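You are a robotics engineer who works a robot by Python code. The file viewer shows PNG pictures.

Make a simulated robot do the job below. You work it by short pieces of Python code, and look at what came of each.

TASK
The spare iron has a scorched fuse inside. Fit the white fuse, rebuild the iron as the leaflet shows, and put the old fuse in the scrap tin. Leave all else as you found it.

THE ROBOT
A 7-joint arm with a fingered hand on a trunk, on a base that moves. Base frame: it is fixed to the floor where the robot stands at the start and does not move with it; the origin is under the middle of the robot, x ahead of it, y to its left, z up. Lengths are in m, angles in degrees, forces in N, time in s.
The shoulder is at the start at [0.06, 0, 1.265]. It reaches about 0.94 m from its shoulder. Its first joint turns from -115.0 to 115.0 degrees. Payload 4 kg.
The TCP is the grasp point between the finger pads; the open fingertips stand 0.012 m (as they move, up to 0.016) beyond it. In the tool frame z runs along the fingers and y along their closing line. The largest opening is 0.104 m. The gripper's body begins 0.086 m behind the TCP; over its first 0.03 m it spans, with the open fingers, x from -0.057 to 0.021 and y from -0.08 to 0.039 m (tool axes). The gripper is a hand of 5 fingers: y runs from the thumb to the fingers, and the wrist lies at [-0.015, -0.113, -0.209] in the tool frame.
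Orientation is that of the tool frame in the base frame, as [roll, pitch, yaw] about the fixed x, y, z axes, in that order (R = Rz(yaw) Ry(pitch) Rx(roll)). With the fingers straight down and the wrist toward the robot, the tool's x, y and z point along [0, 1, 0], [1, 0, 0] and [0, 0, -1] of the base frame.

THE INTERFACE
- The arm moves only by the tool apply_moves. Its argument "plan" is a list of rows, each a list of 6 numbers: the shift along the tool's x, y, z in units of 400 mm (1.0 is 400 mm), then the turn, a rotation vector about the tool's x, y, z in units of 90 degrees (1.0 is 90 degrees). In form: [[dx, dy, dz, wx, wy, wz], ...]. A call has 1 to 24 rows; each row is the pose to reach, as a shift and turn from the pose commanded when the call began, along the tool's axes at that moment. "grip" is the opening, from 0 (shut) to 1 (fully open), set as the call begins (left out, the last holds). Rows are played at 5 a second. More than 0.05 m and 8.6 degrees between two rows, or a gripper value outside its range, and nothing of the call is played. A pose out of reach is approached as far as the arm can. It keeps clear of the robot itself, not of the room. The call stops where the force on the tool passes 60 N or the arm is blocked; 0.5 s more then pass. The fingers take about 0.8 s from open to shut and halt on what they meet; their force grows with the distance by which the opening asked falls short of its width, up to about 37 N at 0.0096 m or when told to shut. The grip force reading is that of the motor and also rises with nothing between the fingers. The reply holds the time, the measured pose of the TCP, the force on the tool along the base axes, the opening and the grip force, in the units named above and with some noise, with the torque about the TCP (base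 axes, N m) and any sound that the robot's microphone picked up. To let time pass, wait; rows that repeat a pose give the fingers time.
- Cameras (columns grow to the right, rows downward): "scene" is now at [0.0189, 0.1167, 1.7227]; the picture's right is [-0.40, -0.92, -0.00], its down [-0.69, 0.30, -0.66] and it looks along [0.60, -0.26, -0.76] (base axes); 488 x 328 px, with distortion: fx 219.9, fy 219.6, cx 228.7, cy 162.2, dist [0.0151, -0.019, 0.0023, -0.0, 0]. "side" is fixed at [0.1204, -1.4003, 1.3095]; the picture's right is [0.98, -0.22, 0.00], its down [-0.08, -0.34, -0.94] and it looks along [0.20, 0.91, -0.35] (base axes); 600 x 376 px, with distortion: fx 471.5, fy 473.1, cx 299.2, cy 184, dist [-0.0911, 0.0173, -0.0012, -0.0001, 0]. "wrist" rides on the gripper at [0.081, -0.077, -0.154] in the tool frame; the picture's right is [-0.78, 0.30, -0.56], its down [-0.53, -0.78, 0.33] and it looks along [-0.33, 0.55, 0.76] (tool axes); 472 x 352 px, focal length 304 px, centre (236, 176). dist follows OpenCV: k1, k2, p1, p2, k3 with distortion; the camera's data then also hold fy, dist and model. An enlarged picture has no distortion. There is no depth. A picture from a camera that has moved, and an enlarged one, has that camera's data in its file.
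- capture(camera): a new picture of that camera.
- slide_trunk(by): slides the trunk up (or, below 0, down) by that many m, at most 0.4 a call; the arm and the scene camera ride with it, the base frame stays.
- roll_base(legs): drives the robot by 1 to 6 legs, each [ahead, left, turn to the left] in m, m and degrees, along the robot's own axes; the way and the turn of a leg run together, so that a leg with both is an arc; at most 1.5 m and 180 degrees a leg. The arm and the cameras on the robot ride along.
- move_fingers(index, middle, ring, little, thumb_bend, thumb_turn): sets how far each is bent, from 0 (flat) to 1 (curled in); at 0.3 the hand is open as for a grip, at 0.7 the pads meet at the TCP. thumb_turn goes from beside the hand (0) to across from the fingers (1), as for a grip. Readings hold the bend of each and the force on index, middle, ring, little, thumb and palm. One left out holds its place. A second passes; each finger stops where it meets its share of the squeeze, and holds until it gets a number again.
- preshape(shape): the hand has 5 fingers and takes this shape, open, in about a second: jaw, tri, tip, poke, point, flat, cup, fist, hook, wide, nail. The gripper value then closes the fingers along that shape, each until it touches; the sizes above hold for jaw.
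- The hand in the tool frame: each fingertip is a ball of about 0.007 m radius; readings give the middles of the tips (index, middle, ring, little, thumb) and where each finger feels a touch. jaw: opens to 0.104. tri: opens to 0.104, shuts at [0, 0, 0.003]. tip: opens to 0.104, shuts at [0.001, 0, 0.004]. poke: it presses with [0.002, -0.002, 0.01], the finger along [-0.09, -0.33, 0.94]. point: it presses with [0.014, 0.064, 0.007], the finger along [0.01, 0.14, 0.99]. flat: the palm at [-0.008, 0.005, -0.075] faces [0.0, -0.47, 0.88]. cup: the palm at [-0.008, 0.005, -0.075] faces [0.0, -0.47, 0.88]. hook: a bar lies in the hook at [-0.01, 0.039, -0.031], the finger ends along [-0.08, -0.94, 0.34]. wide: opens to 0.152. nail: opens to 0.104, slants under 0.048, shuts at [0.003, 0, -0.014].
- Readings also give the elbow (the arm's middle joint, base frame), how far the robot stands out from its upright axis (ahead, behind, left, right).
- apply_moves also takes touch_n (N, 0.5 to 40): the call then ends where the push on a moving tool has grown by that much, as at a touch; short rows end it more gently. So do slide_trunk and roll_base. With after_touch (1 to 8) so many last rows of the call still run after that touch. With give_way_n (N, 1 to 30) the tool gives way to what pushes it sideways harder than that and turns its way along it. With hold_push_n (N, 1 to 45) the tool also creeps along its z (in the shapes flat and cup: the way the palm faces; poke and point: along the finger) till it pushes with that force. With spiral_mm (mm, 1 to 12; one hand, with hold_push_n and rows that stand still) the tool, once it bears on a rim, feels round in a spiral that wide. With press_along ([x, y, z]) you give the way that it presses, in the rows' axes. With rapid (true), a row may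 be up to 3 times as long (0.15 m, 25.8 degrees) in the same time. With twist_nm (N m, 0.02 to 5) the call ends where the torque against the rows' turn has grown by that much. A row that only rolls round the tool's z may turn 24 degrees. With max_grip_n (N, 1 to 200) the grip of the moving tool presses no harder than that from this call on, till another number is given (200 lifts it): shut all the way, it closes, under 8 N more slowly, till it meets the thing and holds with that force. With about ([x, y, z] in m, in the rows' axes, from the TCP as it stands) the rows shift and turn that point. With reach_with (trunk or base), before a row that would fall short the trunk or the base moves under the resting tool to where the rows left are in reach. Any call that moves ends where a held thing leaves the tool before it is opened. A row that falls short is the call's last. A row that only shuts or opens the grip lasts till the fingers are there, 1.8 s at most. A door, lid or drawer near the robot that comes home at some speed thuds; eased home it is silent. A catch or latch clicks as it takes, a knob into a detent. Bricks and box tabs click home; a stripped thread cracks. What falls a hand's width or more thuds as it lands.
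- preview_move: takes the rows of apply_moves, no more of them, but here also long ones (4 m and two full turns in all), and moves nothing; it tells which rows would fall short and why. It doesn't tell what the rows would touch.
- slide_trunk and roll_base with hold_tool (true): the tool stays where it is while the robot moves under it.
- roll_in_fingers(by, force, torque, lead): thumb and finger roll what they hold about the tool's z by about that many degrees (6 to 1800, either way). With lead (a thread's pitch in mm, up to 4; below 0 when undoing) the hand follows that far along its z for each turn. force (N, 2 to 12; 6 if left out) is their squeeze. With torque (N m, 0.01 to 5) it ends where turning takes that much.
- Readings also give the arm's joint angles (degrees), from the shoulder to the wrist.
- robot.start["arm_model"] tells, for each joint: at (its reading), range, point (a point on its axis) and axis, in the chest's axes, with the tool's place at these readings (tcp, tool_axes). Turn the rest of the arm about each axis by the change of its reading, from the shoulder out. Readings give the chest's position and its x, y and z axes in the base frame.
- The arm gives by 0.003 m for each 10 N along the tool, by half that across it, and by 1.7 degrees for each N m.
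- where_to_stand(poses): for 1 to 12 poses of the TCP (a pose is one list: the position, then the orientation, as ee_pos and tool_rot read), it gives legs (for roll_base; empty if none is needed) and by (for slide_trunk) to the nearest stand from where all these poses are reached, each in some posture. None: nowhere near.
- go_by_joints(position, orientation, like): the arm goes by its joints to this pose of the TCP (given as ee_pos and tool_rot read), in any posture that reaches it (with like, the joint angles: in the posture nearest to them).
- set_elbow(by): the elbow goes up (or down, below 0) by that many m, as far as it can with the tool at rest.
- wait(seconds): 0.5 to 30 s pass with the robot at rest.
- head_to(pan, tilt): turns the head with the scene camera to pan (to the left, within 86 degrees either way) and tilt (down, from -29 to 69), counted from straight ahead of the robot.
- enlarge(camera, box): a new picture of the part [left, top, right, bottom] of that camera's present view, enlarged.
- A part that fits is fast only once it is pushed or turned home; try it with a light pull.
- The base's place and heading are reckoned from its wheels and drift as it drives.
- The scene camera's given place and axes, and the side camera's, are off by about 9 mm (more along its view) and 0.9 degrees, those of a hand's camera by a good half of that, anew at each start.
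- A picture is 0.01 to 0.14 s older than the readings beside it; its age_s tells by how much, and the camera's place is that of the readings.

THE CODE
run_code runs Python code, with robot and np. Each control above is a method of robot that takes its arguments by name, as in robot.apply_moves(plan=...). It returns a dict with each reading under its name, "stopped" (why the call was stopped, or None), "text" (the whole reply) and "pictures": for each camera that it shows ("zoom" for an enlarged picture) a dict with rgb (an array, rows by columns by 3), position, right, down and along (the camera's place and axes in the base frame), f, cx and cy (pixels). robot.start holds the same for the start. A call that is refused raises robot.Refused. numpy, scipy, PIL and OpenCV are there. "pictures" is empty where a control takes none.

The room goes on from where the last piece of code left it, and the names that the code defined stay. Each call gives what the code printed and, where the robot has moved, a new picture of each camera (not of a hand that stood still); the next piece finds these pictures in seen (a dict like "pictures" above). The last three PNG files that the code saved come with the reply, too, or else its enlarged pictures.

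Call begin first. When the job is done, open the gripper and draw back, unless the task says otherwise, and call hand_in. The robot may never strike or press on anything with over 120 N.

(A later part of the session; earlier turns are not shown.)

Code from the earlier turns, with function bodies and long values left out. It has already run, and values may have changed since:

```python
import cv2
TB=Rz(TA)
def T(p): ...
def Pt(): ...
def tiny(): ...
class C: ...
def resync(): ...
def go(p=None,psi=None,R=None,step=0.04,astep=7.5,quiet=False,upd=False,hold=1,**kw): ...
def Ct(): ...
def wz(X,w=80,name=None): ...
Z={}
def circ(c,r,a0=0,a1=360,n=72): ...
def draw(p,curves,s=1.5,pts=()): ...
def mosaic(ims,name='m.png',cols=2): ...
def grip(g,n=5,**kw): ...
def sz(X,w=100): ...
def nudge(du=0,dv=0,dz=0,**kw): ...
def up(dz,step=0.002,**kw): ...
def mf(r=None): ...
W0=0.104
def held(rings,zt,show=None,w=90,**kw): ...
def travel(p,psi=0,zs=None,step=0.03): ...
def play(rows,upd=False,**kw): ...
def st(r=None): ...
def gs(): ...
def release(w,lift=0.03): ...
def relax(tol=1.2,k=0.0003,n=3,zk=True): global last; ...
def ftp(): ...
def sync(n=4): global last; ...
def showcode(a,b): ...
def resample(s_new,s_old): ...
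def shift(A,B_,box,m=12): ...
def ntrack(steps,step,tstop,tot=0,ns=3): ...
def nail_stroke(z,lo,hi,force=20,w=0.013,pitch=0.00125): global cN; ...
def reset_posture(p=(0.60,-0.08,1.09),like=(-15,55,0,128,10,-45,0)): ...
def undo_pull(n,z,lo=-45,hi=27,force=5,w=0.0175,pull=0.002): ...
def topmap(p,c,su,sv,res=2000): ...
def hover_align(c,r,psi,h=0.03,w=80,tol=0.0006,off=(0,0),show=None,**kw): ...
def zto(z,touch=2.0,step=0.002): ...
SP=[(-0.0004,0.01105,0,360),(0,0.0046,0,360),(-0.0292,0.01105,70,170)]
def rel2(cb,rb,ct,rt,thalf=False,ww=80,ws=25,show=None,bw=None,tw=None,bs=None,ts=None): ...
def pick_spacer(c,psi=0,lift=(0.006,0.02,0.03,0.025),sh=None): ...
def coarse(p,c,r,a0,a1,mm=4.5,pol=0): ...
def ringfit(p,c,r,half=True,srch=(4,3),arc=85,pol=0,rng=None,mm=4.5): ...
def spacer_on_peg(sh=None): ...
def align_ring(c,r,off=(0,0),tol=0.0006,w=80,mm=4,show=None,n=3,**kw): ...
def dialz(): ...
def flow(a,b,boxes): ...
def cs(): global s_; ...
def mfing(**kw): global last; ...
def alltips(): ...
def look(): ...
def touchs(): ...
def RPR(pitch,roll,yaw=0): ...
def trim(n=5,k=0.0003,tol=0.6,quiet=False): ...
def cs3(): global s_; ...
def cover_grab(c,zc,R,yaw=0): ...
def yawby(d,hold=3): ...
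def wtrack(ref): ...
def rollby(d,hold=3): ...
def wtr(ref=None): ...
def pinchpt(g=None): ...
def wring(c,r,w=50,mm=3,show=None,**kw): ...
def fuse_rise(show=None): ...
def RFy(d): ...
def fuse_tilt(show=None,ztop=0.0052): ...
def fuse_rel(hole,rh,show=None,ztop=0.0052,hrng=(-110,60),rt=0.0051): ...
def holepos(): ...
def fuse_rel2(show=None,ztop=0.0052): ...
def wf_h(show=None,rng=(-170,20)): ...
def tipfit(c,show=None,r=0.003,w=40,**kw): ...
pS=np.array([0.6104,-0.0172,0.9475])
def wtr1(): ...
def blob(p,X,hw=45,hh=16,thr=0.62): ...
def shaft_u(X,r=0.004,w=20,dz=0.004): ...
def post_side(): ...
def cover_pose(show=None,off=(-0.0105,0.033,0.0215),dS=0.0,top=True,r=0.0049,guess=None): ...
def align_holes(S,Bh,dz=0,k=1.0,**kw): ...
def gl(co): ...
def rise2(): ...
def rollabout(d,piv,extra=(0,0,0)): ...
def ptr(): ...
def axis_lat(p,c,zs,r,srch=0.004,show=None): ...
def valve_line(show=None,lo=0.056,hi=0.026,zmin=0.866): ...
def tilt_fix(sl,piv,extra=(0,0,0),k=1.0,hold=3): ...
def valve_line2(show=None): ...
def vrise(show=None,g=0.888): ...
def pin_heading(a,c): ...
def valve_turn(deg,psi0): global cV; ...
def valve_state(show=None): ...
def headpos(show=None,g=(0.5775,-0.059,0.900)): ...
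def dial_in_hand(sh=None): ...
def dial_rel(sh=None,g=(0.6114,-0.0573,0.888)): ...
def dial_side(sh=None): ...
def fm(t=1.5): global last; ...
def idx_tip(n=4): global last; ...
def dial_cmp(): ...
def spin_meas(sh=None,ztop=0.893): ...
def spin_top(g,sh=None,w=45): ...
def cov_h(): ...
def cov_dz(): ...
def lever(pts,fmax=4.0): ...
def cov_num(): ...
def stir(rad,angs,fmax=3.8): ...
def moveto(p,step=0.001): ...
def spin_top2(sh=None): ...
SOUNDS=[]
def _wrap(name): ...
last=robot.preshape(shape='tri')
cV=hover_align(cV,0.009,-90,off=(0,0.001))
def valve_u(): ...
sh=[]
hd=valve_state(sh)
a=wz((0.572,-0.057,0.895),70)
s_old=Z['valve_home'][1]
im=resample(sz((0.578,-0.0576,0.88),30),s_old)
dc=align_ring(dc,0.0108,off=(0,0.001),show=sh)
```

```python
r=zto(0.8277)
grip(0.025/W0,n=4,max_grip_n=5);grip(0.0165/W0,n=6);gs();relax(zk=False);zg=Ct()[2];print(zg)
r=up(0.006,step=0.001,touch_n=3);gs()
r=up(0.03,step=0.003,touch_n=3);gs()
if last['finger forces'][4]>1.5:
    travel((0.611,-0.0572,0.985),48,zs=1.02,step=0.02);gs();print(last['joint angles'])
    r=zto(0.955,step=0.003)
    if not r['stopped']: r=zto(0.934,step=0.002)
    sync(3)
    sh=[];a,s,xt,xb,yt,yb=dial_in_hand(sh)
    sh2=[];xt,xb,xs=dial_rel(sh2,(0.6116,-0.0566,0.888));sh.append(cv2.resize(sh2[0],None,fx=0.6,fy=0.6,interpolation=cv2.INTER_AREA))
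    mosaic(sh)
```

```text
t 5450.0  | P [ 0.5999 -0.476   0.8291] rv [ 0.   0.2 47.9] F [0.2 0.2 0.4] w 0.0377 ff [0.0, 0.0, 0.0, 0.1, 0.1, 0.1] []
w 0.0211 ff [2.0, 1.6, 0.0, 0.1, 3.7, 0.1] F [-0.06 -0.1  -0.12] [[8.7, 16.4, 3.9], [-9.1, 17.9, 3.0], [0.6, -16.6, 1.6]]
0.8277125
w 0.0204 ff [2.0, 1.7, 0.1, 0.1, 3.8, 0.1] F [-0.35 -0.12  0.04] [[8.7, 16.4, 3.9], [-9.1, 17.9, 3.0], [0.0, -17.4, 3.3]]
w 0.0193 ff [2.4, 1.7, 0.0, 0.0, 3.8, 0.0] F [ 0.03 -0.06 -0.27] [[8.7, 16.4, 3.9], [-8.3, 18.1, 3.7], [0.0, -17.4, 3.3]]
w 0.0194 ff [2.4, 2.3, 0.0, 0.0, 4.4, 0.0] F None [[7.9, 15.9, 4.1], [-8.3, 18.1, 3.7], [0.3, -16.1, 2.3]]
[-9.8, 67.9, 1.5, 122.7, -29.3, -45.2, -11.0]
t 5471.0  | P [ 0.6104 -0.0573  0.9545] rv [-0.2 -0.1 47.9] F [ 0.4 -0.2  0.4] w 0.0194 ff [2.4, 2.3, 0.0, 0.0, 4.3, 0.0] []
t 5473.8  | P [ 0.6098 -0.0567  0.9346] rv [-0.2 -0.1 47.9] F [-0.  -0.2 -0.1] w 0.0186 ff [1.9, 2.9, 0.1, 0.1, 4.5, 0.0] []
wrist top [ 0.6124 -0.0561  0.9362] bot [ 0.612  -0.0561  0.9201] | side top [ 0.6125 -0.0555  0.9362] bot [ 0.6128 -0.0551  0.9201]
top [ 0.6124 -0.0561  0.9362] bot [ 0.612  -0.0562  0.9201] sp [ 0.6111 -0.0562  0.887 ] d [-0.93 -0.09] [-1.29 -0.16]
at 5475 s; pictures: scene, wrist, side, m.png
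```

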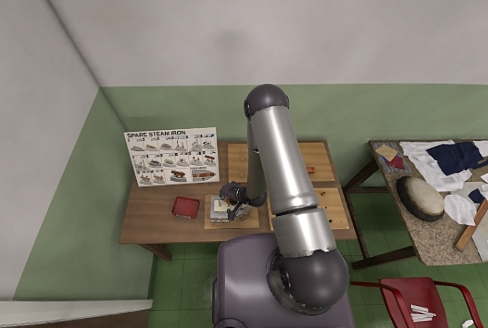

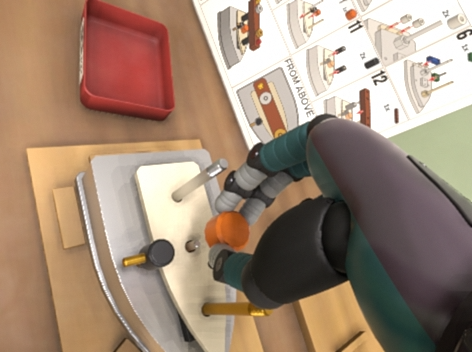

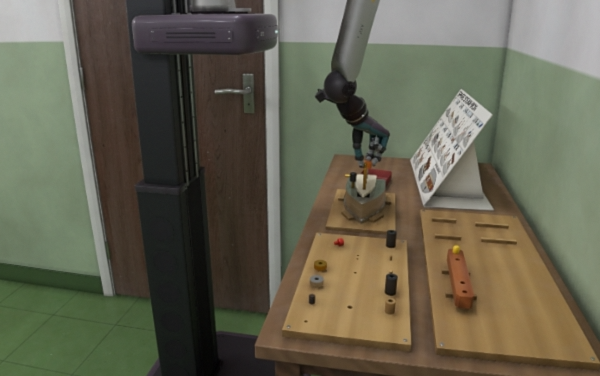

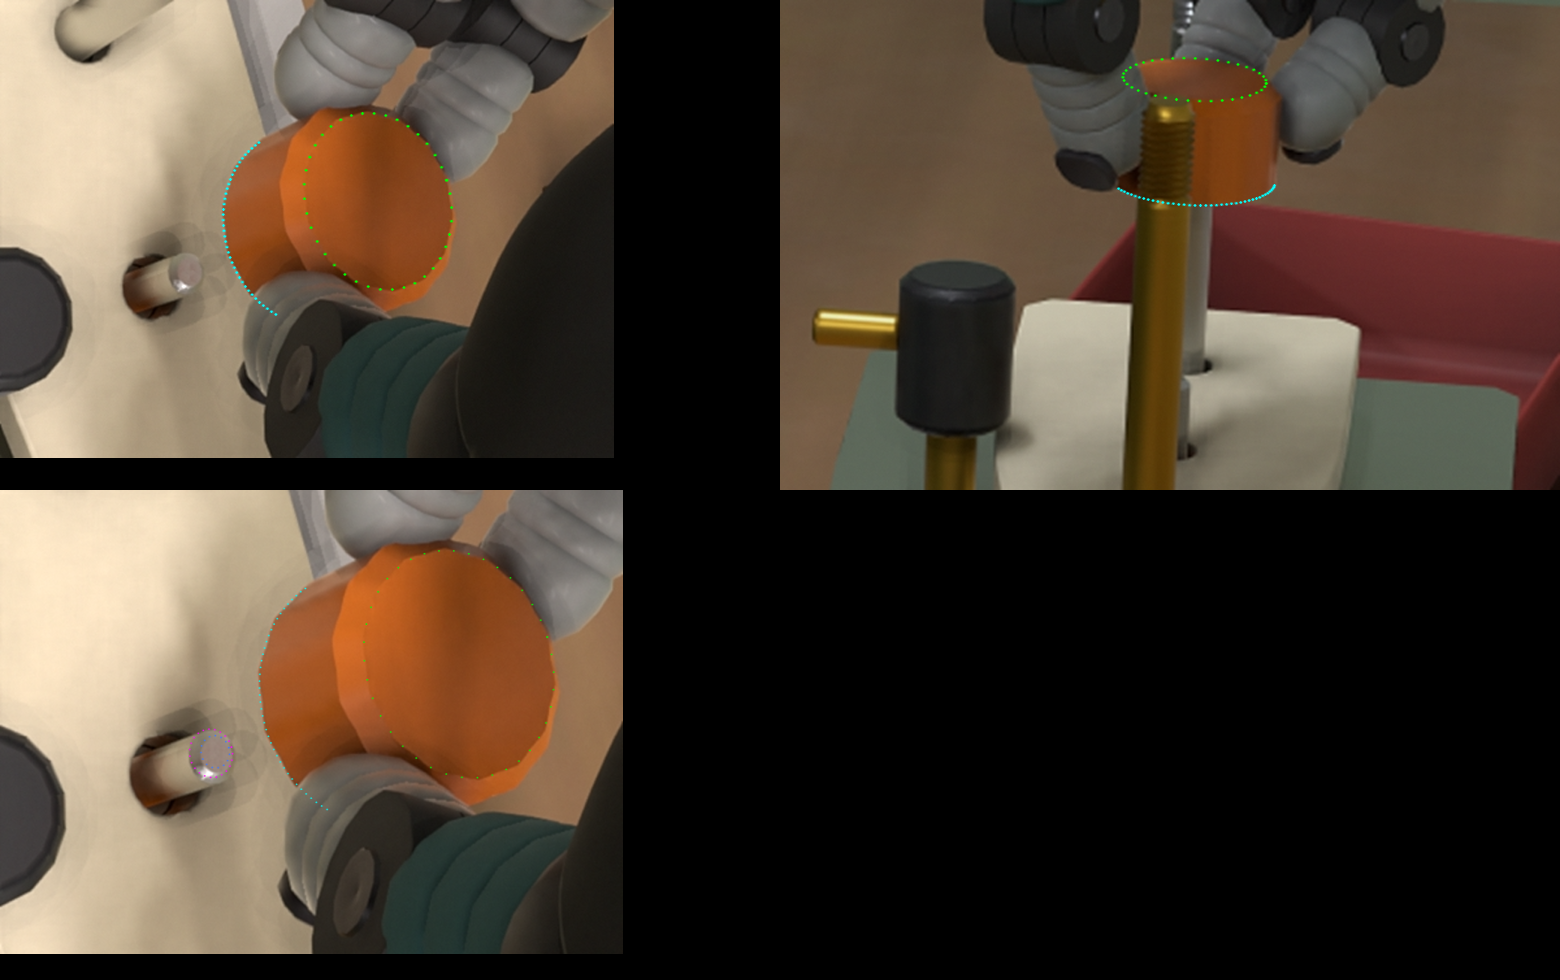

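```python
nudge(-0.0011,-0.0003,0,hold=3)
sh2=[];xt,xb,xs=dial_rel(sh2,xs+[0,0,0.001])
r=zto(0.906,step=0.0015,touch=1.5)
play([[0]*6]*3)
sh=[];X=dial_side(sh);print(X,mf(),Ct());mosaic(sh)
```

```text
top [ 0.6121 -0.0566  0.9355] bot [ 0.6117 -0.0566  0.9194] sp [ 0.6117 -0.0566  0.887 ] d [-0.01 -0.  ] [-0.44  0.02]
t 5480.6  | P [ 0.6087 -0.0564  0.9053] rv [-0.2 -0.1 47.9] F [0.  0.  0.2] w 0.0188 ff [2.6, 1.7, 0.0, 0.0, 3.8, 0.1] []
[ 0.6114 -0.0608  0.8927] [-0.37 -0.19 -0.16] [ 0.6087 -0.057   0.9063]
at 5481 s; pictures: scene, wrist, side, m.png
```

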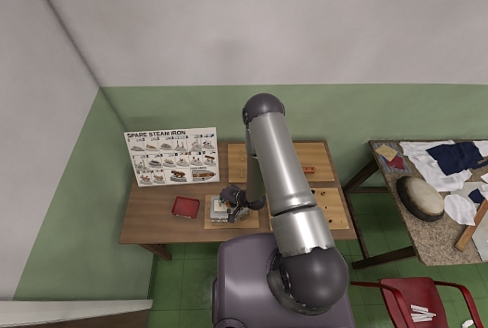

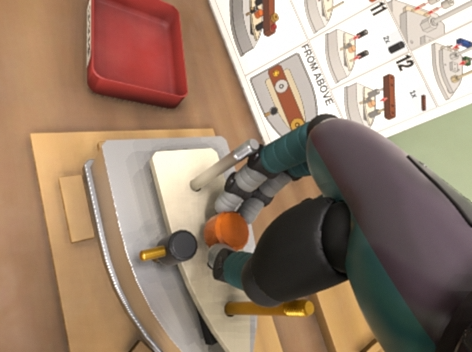

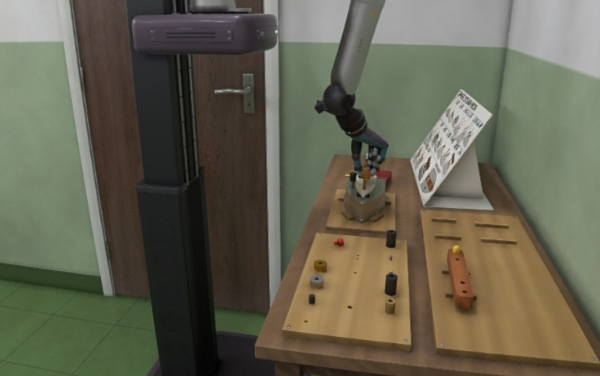

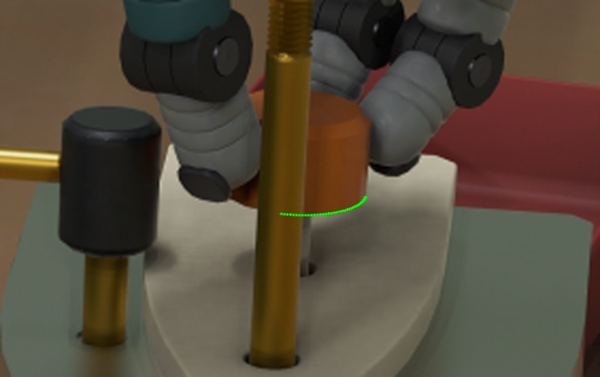

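```python
nudge(0.0003,0,-0.0025,hold=3,step=0.0008);print(mf())
def feed(n,zstop,fz=1.4):
    for k in range(n):
        f=mf()
        lat=np.linalg.norm(f[:2])
        r=nudge(np.clip(f[0]*0.0003,-0.0003,0.0003) if abs(f[0])>0.35 else 0,np.clip(f[1]*0.0003,-0.0003,0.0003) if abs(f[1])>0.35 else 0,-0.0005 if lat<0.7 else 0,hold=4)
        f=mf();X=dial_side();print(f,Ct().round(4),X.round(4),r.get('heard') or '')
        if f[2]>fz or r.get('heard') or X[2]<zstop: break
feed(16,0.8845)
sh=[];dial_side(sh);sh.append(wz(Pt(),110)['rgb']);mosaic(sh);print(SOUNDS)
```

```text
[ 0.04 -0.07 -0.15]
[-0.02  0.01 -0.13] [ 0.609  -0.057   0.9034] [ 0.6126 -0.0608  0.8894] 
[ 0.15 -0.14 -0.15] [ 0.609  -0.057   0.9029] [ 0.6127 -0.0608  0.8894] 
[0.01 0.42 0.08] [ 0.609  -0.057   0.9024] [ 0.6125 -0.0608  0.8886] 
[ 0.06 -0.16 -0.24] [ 0.609  -0.0569  0.9019] [ 0.6124 -0.0608  0.8873] 
[-0.1  -0.07  0.22] [ 0.609  -0.0569  0.9014] [ 0.6114 -0.0608  0.8867] 
[ 0.14  0.22 -0.28] [ 0.609  -0.0569  0.9009] [ 0.6114 -0.0608  0.8867] 
[ 0.19 -0.31  0.34] [ 0.609  -0.0569  0.9004] [ 0.6115 -0.0608  0.8863] 
[-0.03  0.1  -0.24] [ 0.609  -0.0569  0.8999] [ 0.6113 -0.0608  0.8861] 
[ 0.41 -0.07 -0.15] [ 0.609  -0.0569  0.8994] [ 0.6113 -0.0608  0.8854] 
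[-0.43 -0.11 -0.36] [ 0.6092 -0.0569  0.8989] [ 0.612  -0.0608  0.8849] 
[ 0.2  -0.03 -0.01] [ 0.609  -0.0569  0.8984] [ 0.6118 -0.0608  0.8848] 
[ 0.05 -0.32 -0.05] [ 0.609  -0.0569  0.8979] [ 0.6117 -0.0608  0.8846] 
[0.09 0.12 0.16] [ 0.609  -0.0569  0.8974] [ 0.6116 -0.0608  0.8837] 
[]
at 5498 s; pictures: scene, wrist, side, m.png
```

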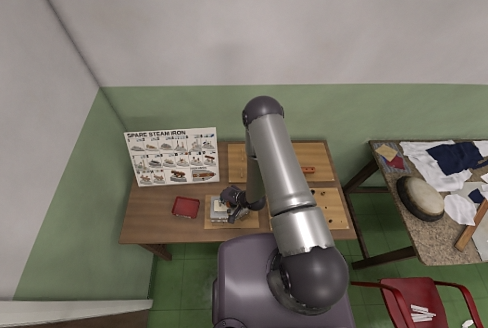

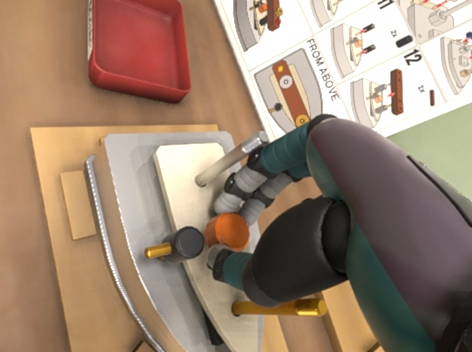

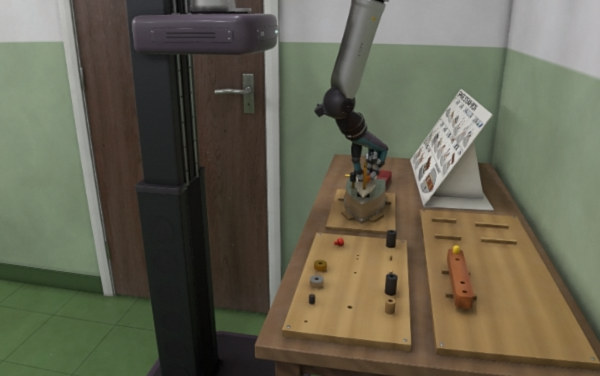

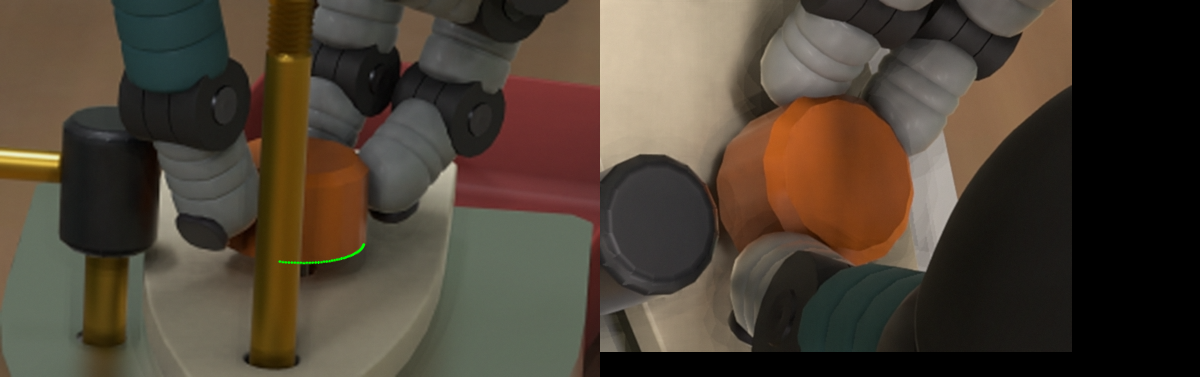

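```python
feed(4,0.8825)
r=grip(0.033/W0,n=7);print(mf(),r.get('heard'),last['finger forces'])
r=up(0.02,step=0.002,touch_n=2);r=up(0.058,step=0.005,touch_n=2);st()
s_n=dial_cmp()
last=robot.preshape(shape='tip');resync();grip(0.008/W0,n=5,max_grip_n=15)
b=last['bend'];mfing(thumb_bend=b[4]-0.13);print(alltips(),last['bend']);sync(4)
a=wz(np.array([0.6114,-0.0565,0.8931]),80);dc=ringfit(a,np.array([0.6114,-0.0565,0.8931]),0.0108,half=False,mm=3)[0];print(dc,SOUNDS)
mosaic([a['rgb'],s_n['rgb']])
```

```text
[ 0.17 -0.24  0.14] [ 0.609  -0.0569  0.8969] [ 0.6116 -0.0608  0.8833] 
[ 0.15 -0.09 -0.05] [ 0.609  -0.0569  0.8964] [ 0.6116 -0.0608  0.8834] 
[-0.15  0.44 -0.16] [ 0.609  -0.0569  0.8959] [ 0.6114 -0.0608  0.8822] 
[ 0.16  0.08 -0.05] None [0.0, 0.0, 0.1, 0.0, 0.1, 0.0]
t 5509.4  | P [ 0.6098 -0.0585  0.9728] rv [-0.2 -0.1 47.9] F [ 0.6 -0.1 -0.4] w 0.0334 ff [0.0, 0.0, 0.1, 0.0, 0.0, 0.0] []
{'dialL': [0.61, 1.59, 0.94], 'dialR': [2.48, 1.58, 0.93], 'dialBot': [2.14, -0.74, 0.93], 'valve': [-0.72, -0.88, 0.88], 'post': [-0.31, 0.19, 0.99], 'plateR': [4.75, 1.24, 0.99]}
[[1.2, 11.1, 3.5], [-9.2, -3.4, -47.1], [-24.6, -6.8, -56.2], [-35.7, -7.6, -62.2], [-2.3, -28.5, 2.6]] [0.66, 0.93, 0.95, 0.96, 0.57, 1.0]
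[ 0.6119 -0.0571  0.8931] []
at 5516 s; pictures: scene, wrist, side, m.png
```

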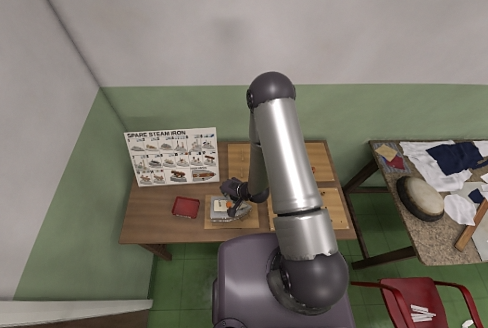

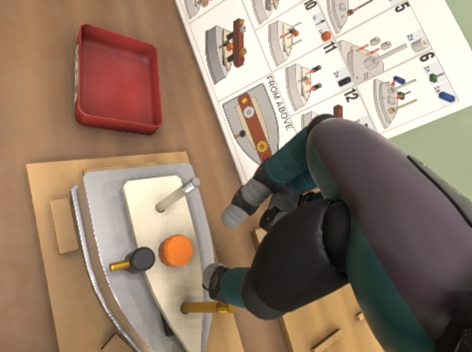

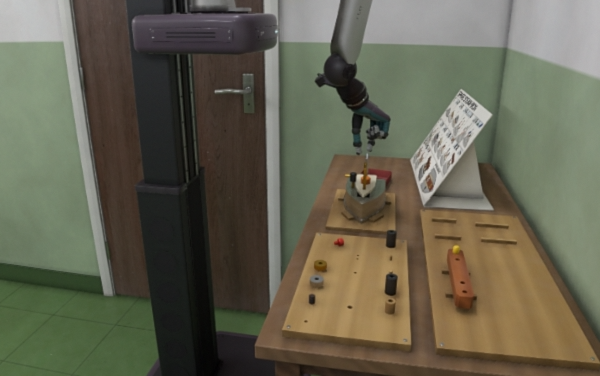

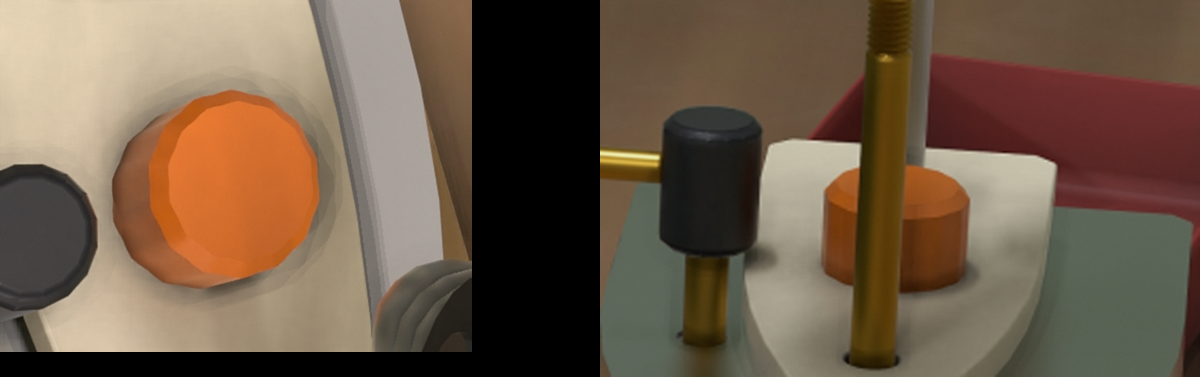

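```python
tw=idx_tip();tg=dc[:2]+[0.0006,-0.002]
nudge(tg[0]-tw[0],tg[1]-tw[1],0,step=0.006,hold=2)
r=zto(0.925,step=0.003)
if not r['stopped']: r=zto(0.910,step=0.002)
tw=idx_tip(6);print(tw,tg)
nudge(tg[0]-tw[0],tg[1]-tw[1],-0.002,hold=2)
for k in range(16):
    f=mf()
    r=nudge(np.clip(f[0]*0.0003,-0.0003,0.0003) if abs(f[0])>0.4 else 0,np.clip(f[1]*0.0003,-0.0003,0.0003) if abs(f[1])>0.4 else 0,-0.0005,hold=3);f=mf()
    print(Ct().round(4),f,touchs(),r.get('heard') or '')
    if f[2]>8.5 or np.linalg.norm(f[:2])>1.3 or r.get('heard'): break
mosaic([wz(dc+[0,0,0.005],110)['rgb'],sz(dc+[0,0,0.01],30)['rgb']]);print(SOUNDS)
```

```text
t 5522.5  | P [ 0.6039 -0.068   0.9257] rv [-0.2 -0.1 47.9] F [-0.3 -0.4 -0.2] w 0.0238 ff [0.1, 0.1, 0.0, 0.0, 0.1, 0.0] []
t 5524.7  | P [ 0.6054 -0.068   0.9101] rv [-0.2 -0.1 47.9] F [-0.1 -1.3 -0.6] w 0.0238 ff [0.0, 0.0, 0.0, 0.1, 0.0, 0.0] []
[ 0.6118 -0.059   0.9066] [ 0.6125 -0.0591]
[ 0.6067 -0.0683  0.9071] [ 0.18  0.12 -0.25] [] 
[ 0.6067 -0.0683  0.9066] [-0.13  0.18  0.36] [] 
[ 0.6067 -0.0683  0.9061] [ 0.14 -0.34 -0.11] [] 
[ 0.6067 -0.0683  0.9056] [-0.28  0.01 -0.35] [] 
[ 0.6067 -0.0683  0.9051] [-0.13 -0.31 -0.07] [] 
[ 0.6067 -0.0683  0.9046] [-0.39 -0.02 -0.02] [] 
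[ 0.6067 -0.0683  0.9041] [-0.37  0.41  1.05] ['touch: [[0.0042, 0.0124, 0.0122], -, -, -, -]'] 
HEARD snap
[ 0.6067 -0.0682  0.9036] [-0.68  1.05  4.26] ['touch: [[0.0038, 0.0119, 0.0118], -, -, -, -]'] snap
[(5535.7, 'apply_moves', 'snap')]
at 5536 s; pictures: scene, wrist, side, m.png
```

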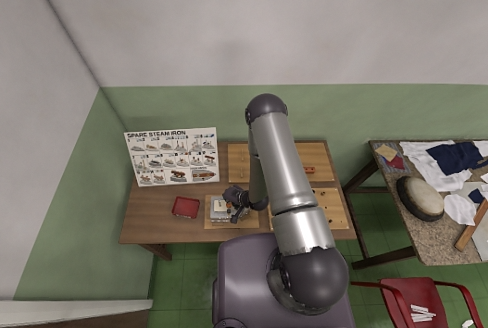

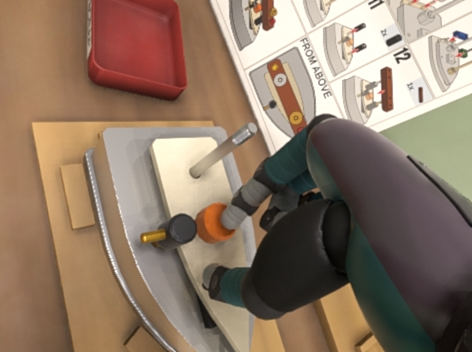

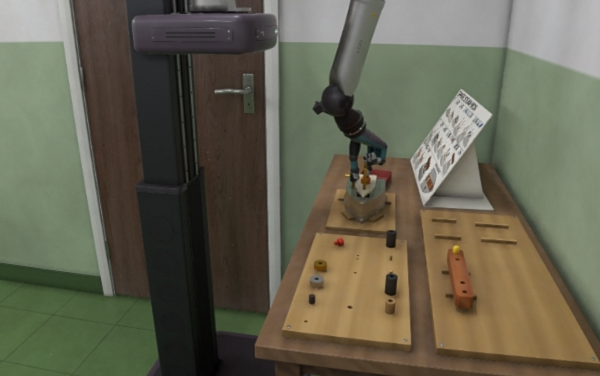

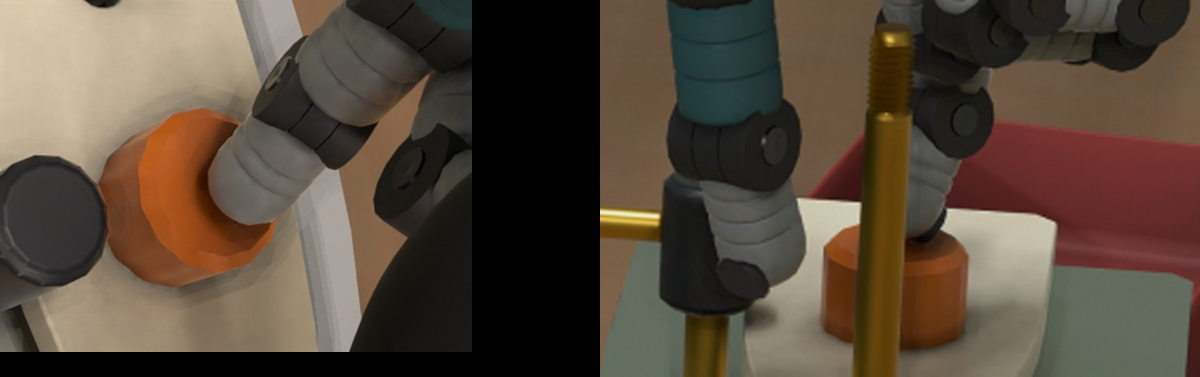

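```python
r=nudge(-0.0002,0.0002,0.0015,hold=2);print(mf(),r.get('heard'))
r=up(0.012,step=0.002);r=up(0.065,step=0.006,touch_n=3)
s_n=dial_cmp();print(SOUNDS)
last=robot.preshape(shape='tri');resync();grip(0.034/W0,n=4,max_grip_n=4)
showcode(180,189);tiny()
```

```text
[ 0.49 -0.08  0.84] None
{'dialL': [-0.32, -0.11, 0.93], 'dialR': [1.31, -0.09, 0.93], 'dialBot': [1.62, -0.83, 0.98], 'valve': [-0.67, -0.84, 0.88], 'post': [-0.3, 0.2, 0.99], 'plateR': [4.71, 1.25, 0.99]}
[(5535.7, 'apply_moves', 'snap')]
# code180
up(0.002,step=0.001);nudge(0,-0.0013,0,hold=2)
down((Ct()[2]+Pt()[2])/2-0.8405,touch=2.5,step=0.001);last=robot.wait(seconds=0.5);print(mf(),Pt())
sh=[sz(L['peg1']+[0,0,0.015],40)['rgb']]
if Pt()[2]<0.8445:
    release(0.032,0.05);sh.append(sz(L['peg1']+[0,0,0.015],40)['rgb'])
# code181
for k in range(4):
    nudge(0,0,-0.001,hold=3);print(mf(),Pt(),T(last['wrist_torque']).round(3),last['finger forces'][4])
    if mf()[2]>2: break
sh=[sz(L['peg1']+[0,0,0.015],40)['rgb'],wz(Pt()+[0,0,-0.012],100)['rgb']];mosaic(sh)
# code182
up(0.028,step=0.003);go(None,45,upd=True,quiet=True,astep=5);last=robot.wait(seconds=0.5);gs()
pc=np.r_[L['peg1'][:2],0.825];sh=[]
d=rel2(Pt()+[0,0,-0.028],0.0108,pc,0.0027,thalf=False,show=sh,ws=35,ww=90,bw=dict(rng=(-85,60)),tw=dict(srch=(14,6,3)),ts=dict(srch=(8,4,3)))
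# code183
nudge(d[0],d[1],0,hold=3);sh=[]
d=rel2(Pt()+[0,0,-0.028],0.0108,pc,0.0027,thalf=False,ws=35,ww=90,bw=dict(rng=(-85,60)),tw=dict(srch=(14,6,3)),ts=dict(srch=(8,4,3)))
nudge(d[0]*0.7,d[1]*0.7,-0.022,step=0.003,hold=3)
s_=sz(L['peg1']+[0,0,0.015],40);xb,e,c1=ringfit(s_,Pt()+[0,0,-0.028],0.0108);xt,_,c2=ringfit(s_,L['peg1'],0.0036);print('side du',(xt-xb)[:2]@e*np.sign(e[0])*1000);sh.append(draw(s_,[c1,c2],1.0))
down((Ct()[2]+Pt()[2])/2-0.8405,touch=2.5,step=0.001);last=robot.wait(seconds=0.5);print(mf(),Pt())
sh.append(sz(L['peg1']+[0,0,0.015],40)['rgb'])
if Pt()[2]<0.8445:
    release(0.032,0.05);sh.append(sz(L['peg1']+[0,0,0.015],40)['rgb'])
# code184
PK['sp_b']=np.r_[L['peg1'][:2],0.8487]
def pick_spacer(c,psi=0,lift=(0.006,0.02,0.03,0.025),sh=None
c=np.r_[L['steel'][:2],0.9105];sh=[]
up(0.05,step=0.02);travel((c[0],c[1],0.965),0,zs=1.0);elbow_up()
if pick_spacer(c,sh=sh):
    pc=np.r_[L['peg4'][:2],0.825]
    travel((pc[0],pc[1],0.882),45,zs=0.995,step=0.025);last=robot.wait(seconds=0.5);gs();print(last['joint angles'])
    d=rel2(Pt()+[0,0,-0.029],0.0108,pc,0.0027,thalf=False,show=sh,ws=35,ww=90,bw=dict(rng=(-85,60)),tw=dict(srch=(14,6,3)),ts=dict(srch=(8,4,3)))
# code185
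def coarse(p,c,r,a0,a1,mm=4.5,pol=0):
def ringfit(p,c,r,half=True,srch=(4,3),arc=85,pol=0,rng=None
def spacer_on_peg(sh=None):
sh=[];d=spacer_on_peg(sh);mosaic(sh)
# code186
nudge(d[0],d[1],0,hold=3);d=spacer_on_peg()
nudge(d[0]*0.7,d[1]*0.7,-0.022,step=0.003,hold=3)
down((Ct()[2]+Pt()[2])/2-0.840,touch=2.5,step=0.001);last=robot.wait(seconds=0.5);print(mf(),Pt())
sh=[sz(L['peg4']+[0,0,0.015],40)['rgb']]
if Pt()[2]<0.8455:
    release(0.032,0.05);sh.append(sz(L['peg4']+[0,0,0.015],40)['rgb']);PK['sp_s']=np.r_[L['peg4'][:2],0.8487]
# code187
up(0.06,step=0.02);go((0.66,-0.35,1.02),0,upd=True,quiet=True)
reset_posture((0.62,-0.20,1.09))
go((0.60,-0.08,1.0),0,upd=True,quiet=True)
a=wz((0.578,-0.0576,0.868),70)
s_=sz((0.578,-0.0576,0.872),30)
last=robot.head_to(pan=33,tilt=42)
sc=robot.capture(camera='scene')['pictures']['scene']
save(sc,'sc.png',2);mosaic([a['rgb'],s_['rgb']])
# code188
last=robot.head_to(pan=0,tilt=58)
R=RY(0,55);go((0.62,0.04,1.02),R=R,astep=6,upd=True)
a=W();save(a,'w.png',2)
at 5545 s; pictures: scene, wrist, side, t.png
```

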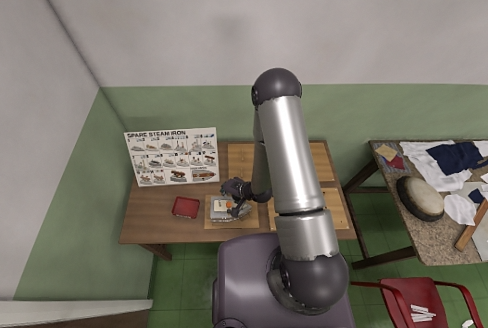

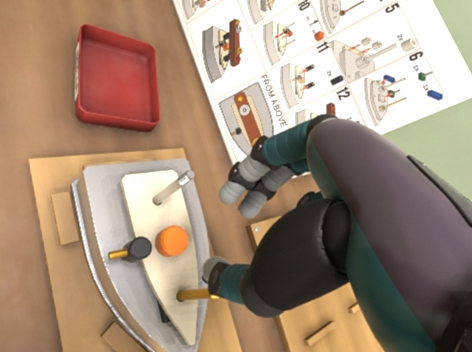

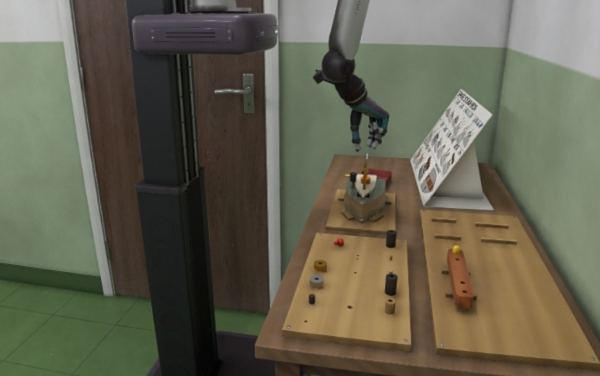

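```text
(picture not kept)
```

```python
c=np.array([0.684,-0.4736,0.8487]);sh=[]
travel((c[0],c[1],0.895),45,zs=1.02,step=0.03);print(last['joint angles'],T(last['elbow']))
ok=pick_spacer(c,psi=45,lift=(0.006,0.02),sh=sh)
sh.append(sz(Pt()+[0,0,-0.015],45)['rgb'])
if ok:
    ct,nt=held(SP,-0.006,sh)
mosaic(sh,cols=3)
```

```text
[34.8, 88.7, -19.3, 70.3, -97.3, -56.5, 29.0] [ 0.5725 -0.4034  1.4139]
align res mm [-0.05  0.09] target [ 0.6844 -0.4747  0.8487]
t 5556.7  | P [ 0.6829 -0.4743  0.863 ] rv [ 0.3 -0.1 45.1] F [ 0.1 -0.5 -0.8] w 0.0348 ff [0.0, 0.0, 0.0, 0.0, 0.0, 0.1] []
align res mm [0.18 0.35] target [ 0.6855 -0.474   0.8487]
t 5560.0  | P [ 0.6829 -0.4765  0.8423] rv [ 0.3 -0.1 45.1] F [ 0.2 -0.1  0.3] w 0.0348 ff [0.1, 0.1, 0.1, 0.1, 0.0, 0.0] []
w 0.0198 ff [0.8, 1.4, 0.0, 0.0, 2.1, 0.0] F [ 0.13 -0.21  0.04] [[9.5, 16.4, 3.8], [-8.3, 17.2, 2.7], [0.5, -14.2, 0.9]]
w 0.0175 ff [1.1, 1.0, 0.0, 0.0, 2.0, 0.0] F [-0.04  0.01  0.3 ] [[8.0, 15.7, 3.7], [-7.8, 17.1, 4.0], [1.0, -15.2, 3.0]]
held: top in tool [  2.1   0.4 -10.3] tilt(u,v) deg [5.6 1.5] res 0.06
at 5567 s; pictures: scene, wrist, side, m.png
```

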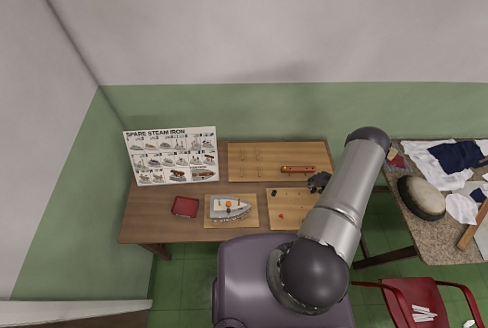

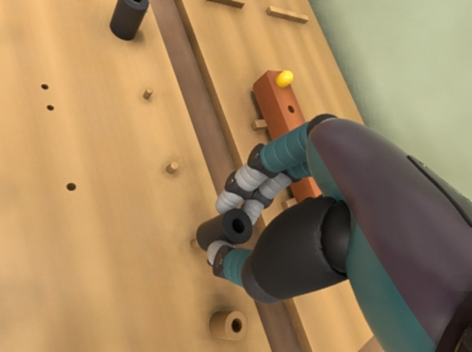

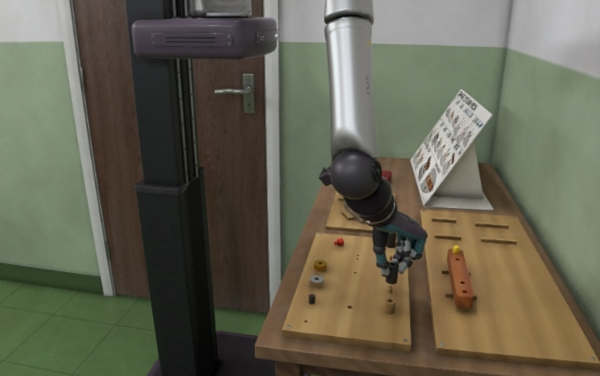

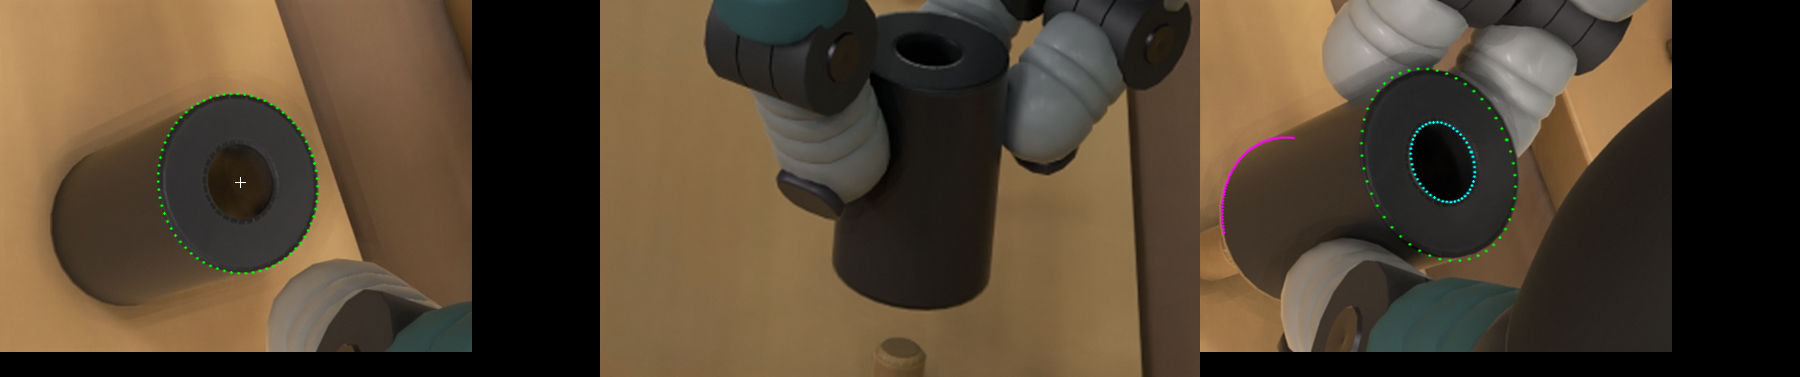

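```python
up(0.03,step=0.004,touch_n=3)
travel((pS[0],pS[1],1.005),45,zs=1.03,step=0.022);sync(3);gs();print(last['joint angles'],T(last['elbow']))
def spacer_rel(pt,sh=None):
    P=Pt();cb=P+[0,0,-0.0288];mid=(cb+pt)/2
    a=wz(mid+[0,0,0.015],140);s=sz(mid+[0,0,0.012],50)
    A=[];b=[];tl=[]
    for p,kw in ((a,dict(rng=(-85,60),pol=1)),(s,dict(pol=1))):
        xb,e,c1=ringfit(p,cb,0.0108,mm=5,**kw)
        xt,_,c2=ringfit(p,pt,0.003,half=False,mm=3)
        xu,_,c3=ringfit(p,P+[0,0,0.006],0.0046,half=False,mm=5)
        A.append(e);b.append((xt-xb)[:2]@e);tl.append((xu-xb)[:2]@e/0.035)
        if sh is not None: sh.append(draw(p,[c1,c2,c3],1.3))
    d=np.linalg.solve(np.array(A),b);sl=np.linalg.solve(np.array(A),tl)
    print('offset mm',(d*1000).round(2),'tilt deg',np.degrees(sl).round(1));return d,sl,cb
sh=[];d,sl,cb=spacer_rel(pS,sh);mosaic(sh)
```

```text
w 0.0167 ff [0.7, 1.7, 0.0, 0.0, 2.2, 0.0] F [-0.11 -0.08 -0.23] [[9.2, 15.3, 3.6], [-8.9, 15.9, 3.2], [-0.1, -15.0, 3.4]]
[-17.6, 62.3, 2.6, 124.5, -20.5, -42.4, -7.6] [ 0.5837 -0.1102  1.5604]
offset mm [-1.19 -1.57] tilt deg [ 1.2 -0.1]
at 5581 s; pictures: scene, wrist, side, m.png
```

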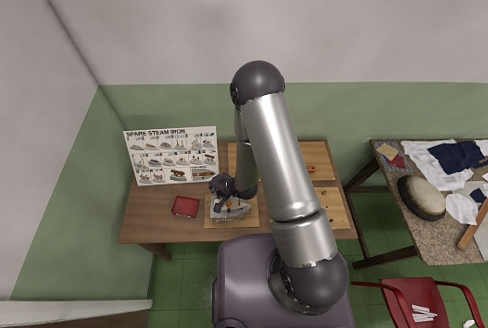

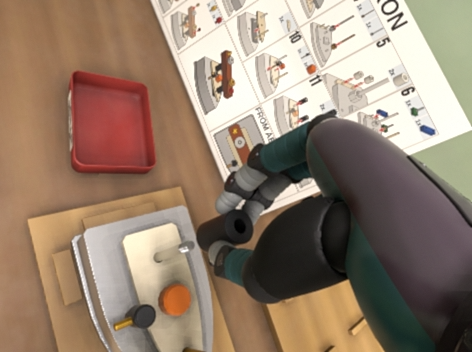

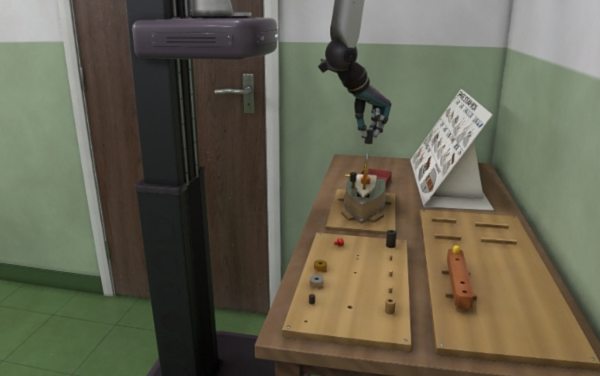

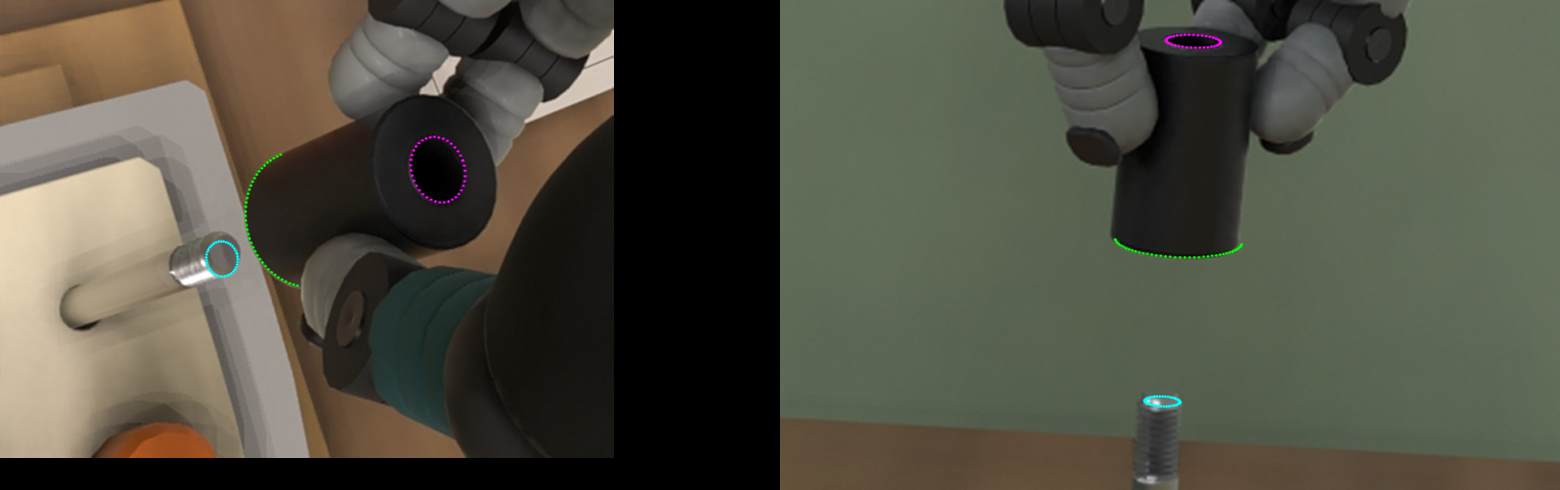

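```python
def post_lat(p,pt,zs,sh=None):
    e,c0,sl,zm,res=axis_lat(p,pt[:2],zs,0.004,srch=0.004,show=sh)
    return e,c0
def spacer_rel(pt,sh=None):
    P=Pt();cb=P+[0,0,-0.0288];mid=(cb+pt)/2
    a=wz(mid+[0,0,0.008],140);s=sz(mid+[0,0,0.006],50)
    A=[];b=[];tl=[]
    for p,kw,zs in ((a,dict(rng=(-85,60),pol=1),np.arange(0.915,0.945,0.002)),(s,dict(pol=1),np.arange(0.9355,0.9455,0.001))):
        xb,e,c1=ringfit(p,cb,0.0108,mm=5,**kw)
        xu,_,c3=ringfit(p,P+[0,0,0.006],0.0046,half=False,mm=5)
        e1,c0=post_lat(p,pt,zs);xt=np.r_[pt[:2]+e1*(c0-pt[:2]@e1),pt[2]]
        A.append(e1);b.append((xt-xb)[:2]@e1);tl.append((xu-xb)[:2]@e1/0.035)
        if sh is not None: sh.append(draw(p,[c1,np.array([xt+np.r_[e1*q,-z] for q in(-0.004,0.004) for z in np.arange(0.001,0.02,0.001)]),c3],1.3))
    d=np.linalg.solve(np.array(A),b);sl=np.linalg.solve(np.array(A),tl)
    print('offset mm',(d*1000).round(2),'tilt deg',np.degrees(sl).round(1));return d,sl,cb
d,sl,cb=spacer_rel(pS)
tilt_fix(sl,cb,(d[0]*0.9,d[1]*0.9,0),k=0.7)
sh=[];d,sl,cb=spacer_rel(pS,sh);mosaic(sh)
```

```text
offset mm [-1.68 -0.65] tilt deg [-5.7 -0. ]
offset mm [-2.34  0.71] tilt deg [-4.9  0.5]
at 5583 s; pictures: scene, wrist, side, m.png
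```

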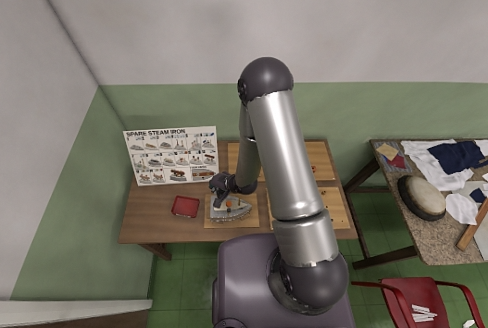

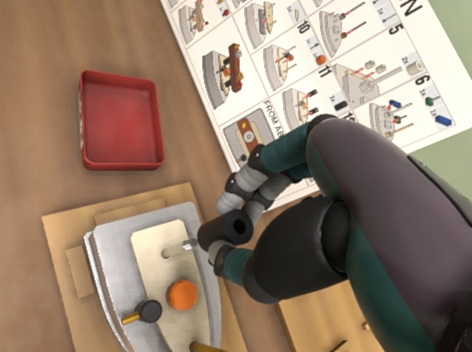

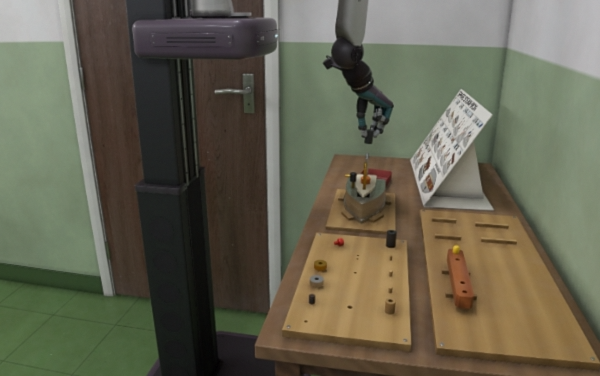

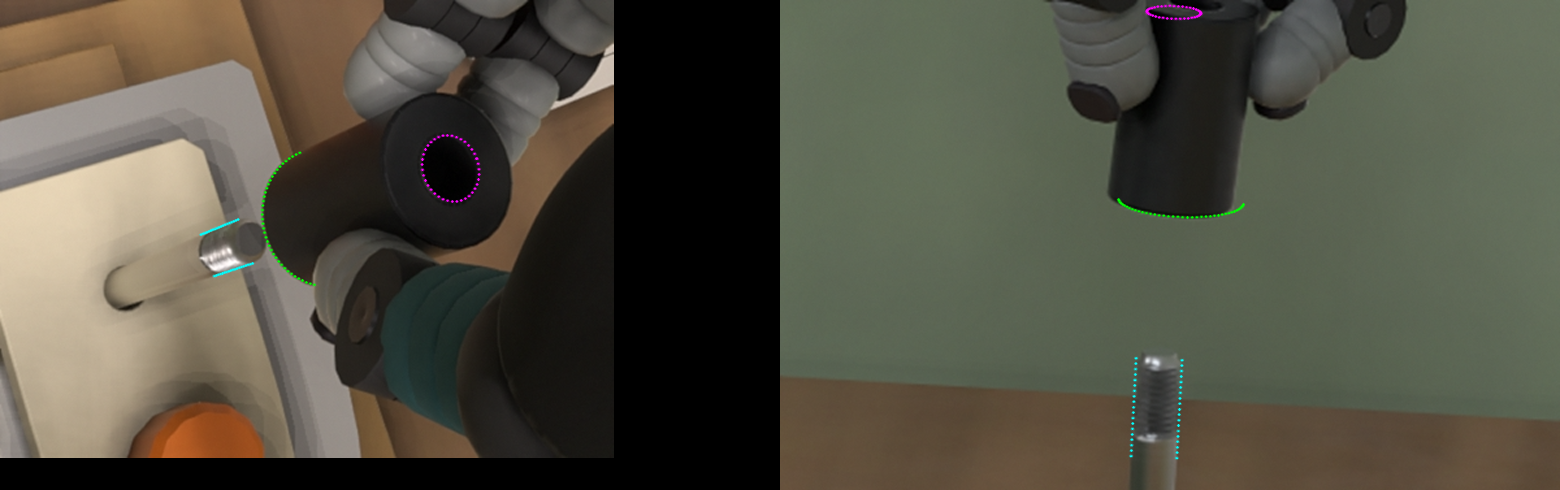

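```python
def spacer_rel(pt,sh=None):
    P=Pt();Rt=TB.T@C.R;cb=P+Rt@[0,0,0.0288];mid=(cb+pt)/2
    a=wz(mid+[0,0,0.008],140);s=sz(mid+[0,0,0.016],58)
    A=[];b=[];tl=[]
    for p,zs in ((a,np.arange(0.915,0.945,0.002)),(s,np.arange(0.9355,0.9455,0.001))):
        if p is a:
            xb,e,c1=ringfit(p,cb,0.0108,mm=5,rng=(-85,60),pol=1)
        else:
            e,c0,sl_,zm,res=axis_lat(p,cb[:2],cb[2]+np.arange(0.002,0.012,0.001),0.011,srch=0.005);xb=np.r_[cb[:2]+e*(c0-cb[:2]@e),zm];c1=circ(xb,0.011,n=40)
        xu,_,c3=ringfit(p,P+Rt@[0,0,-0.006],0.0046,half=False,mm=5)
        e1,c0=post_lat(p,pt,zs);xt=np.r_[pt[:2]+e1*(c0-pt[:2]@e1),pt[2]]
        t_=(xu-xb)[:2]@e1/(xu[2]-xb[2]);A.append(e1);b.append((xt-xb)[:2]@e1+t_*(xb[2]-cb[2]));tl.append(t_)
        if sh is not None: sh.append(draw(p,[c1,np.array([xt+np.r_[e1*q,-z] for q in(-0.004,0.004) for z in np.arange(0.001,0.02,0.001)]),c3],1.3))
    d=np.linalg.solve(np.array(A),b);sl=np.linalg.solve(np.array(A),tl)
    print('offset mm',(d*1000).round(2),'tilt deg',np.degrees(sl).round(1));return d,sl,cb
go((0.6086,-0.018,1.005),45,quiet=True,astep=1.5,step=0.002,hold=3)
sh=[];d,sl,cb=spacer_rel(pS,sh);mosaic(sh)
```

```text
offset mm [1.07 0.69] tilt deg [-0.2 -0.1]
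at 5584 s; pictures: scene, wrist, side, m.png
```

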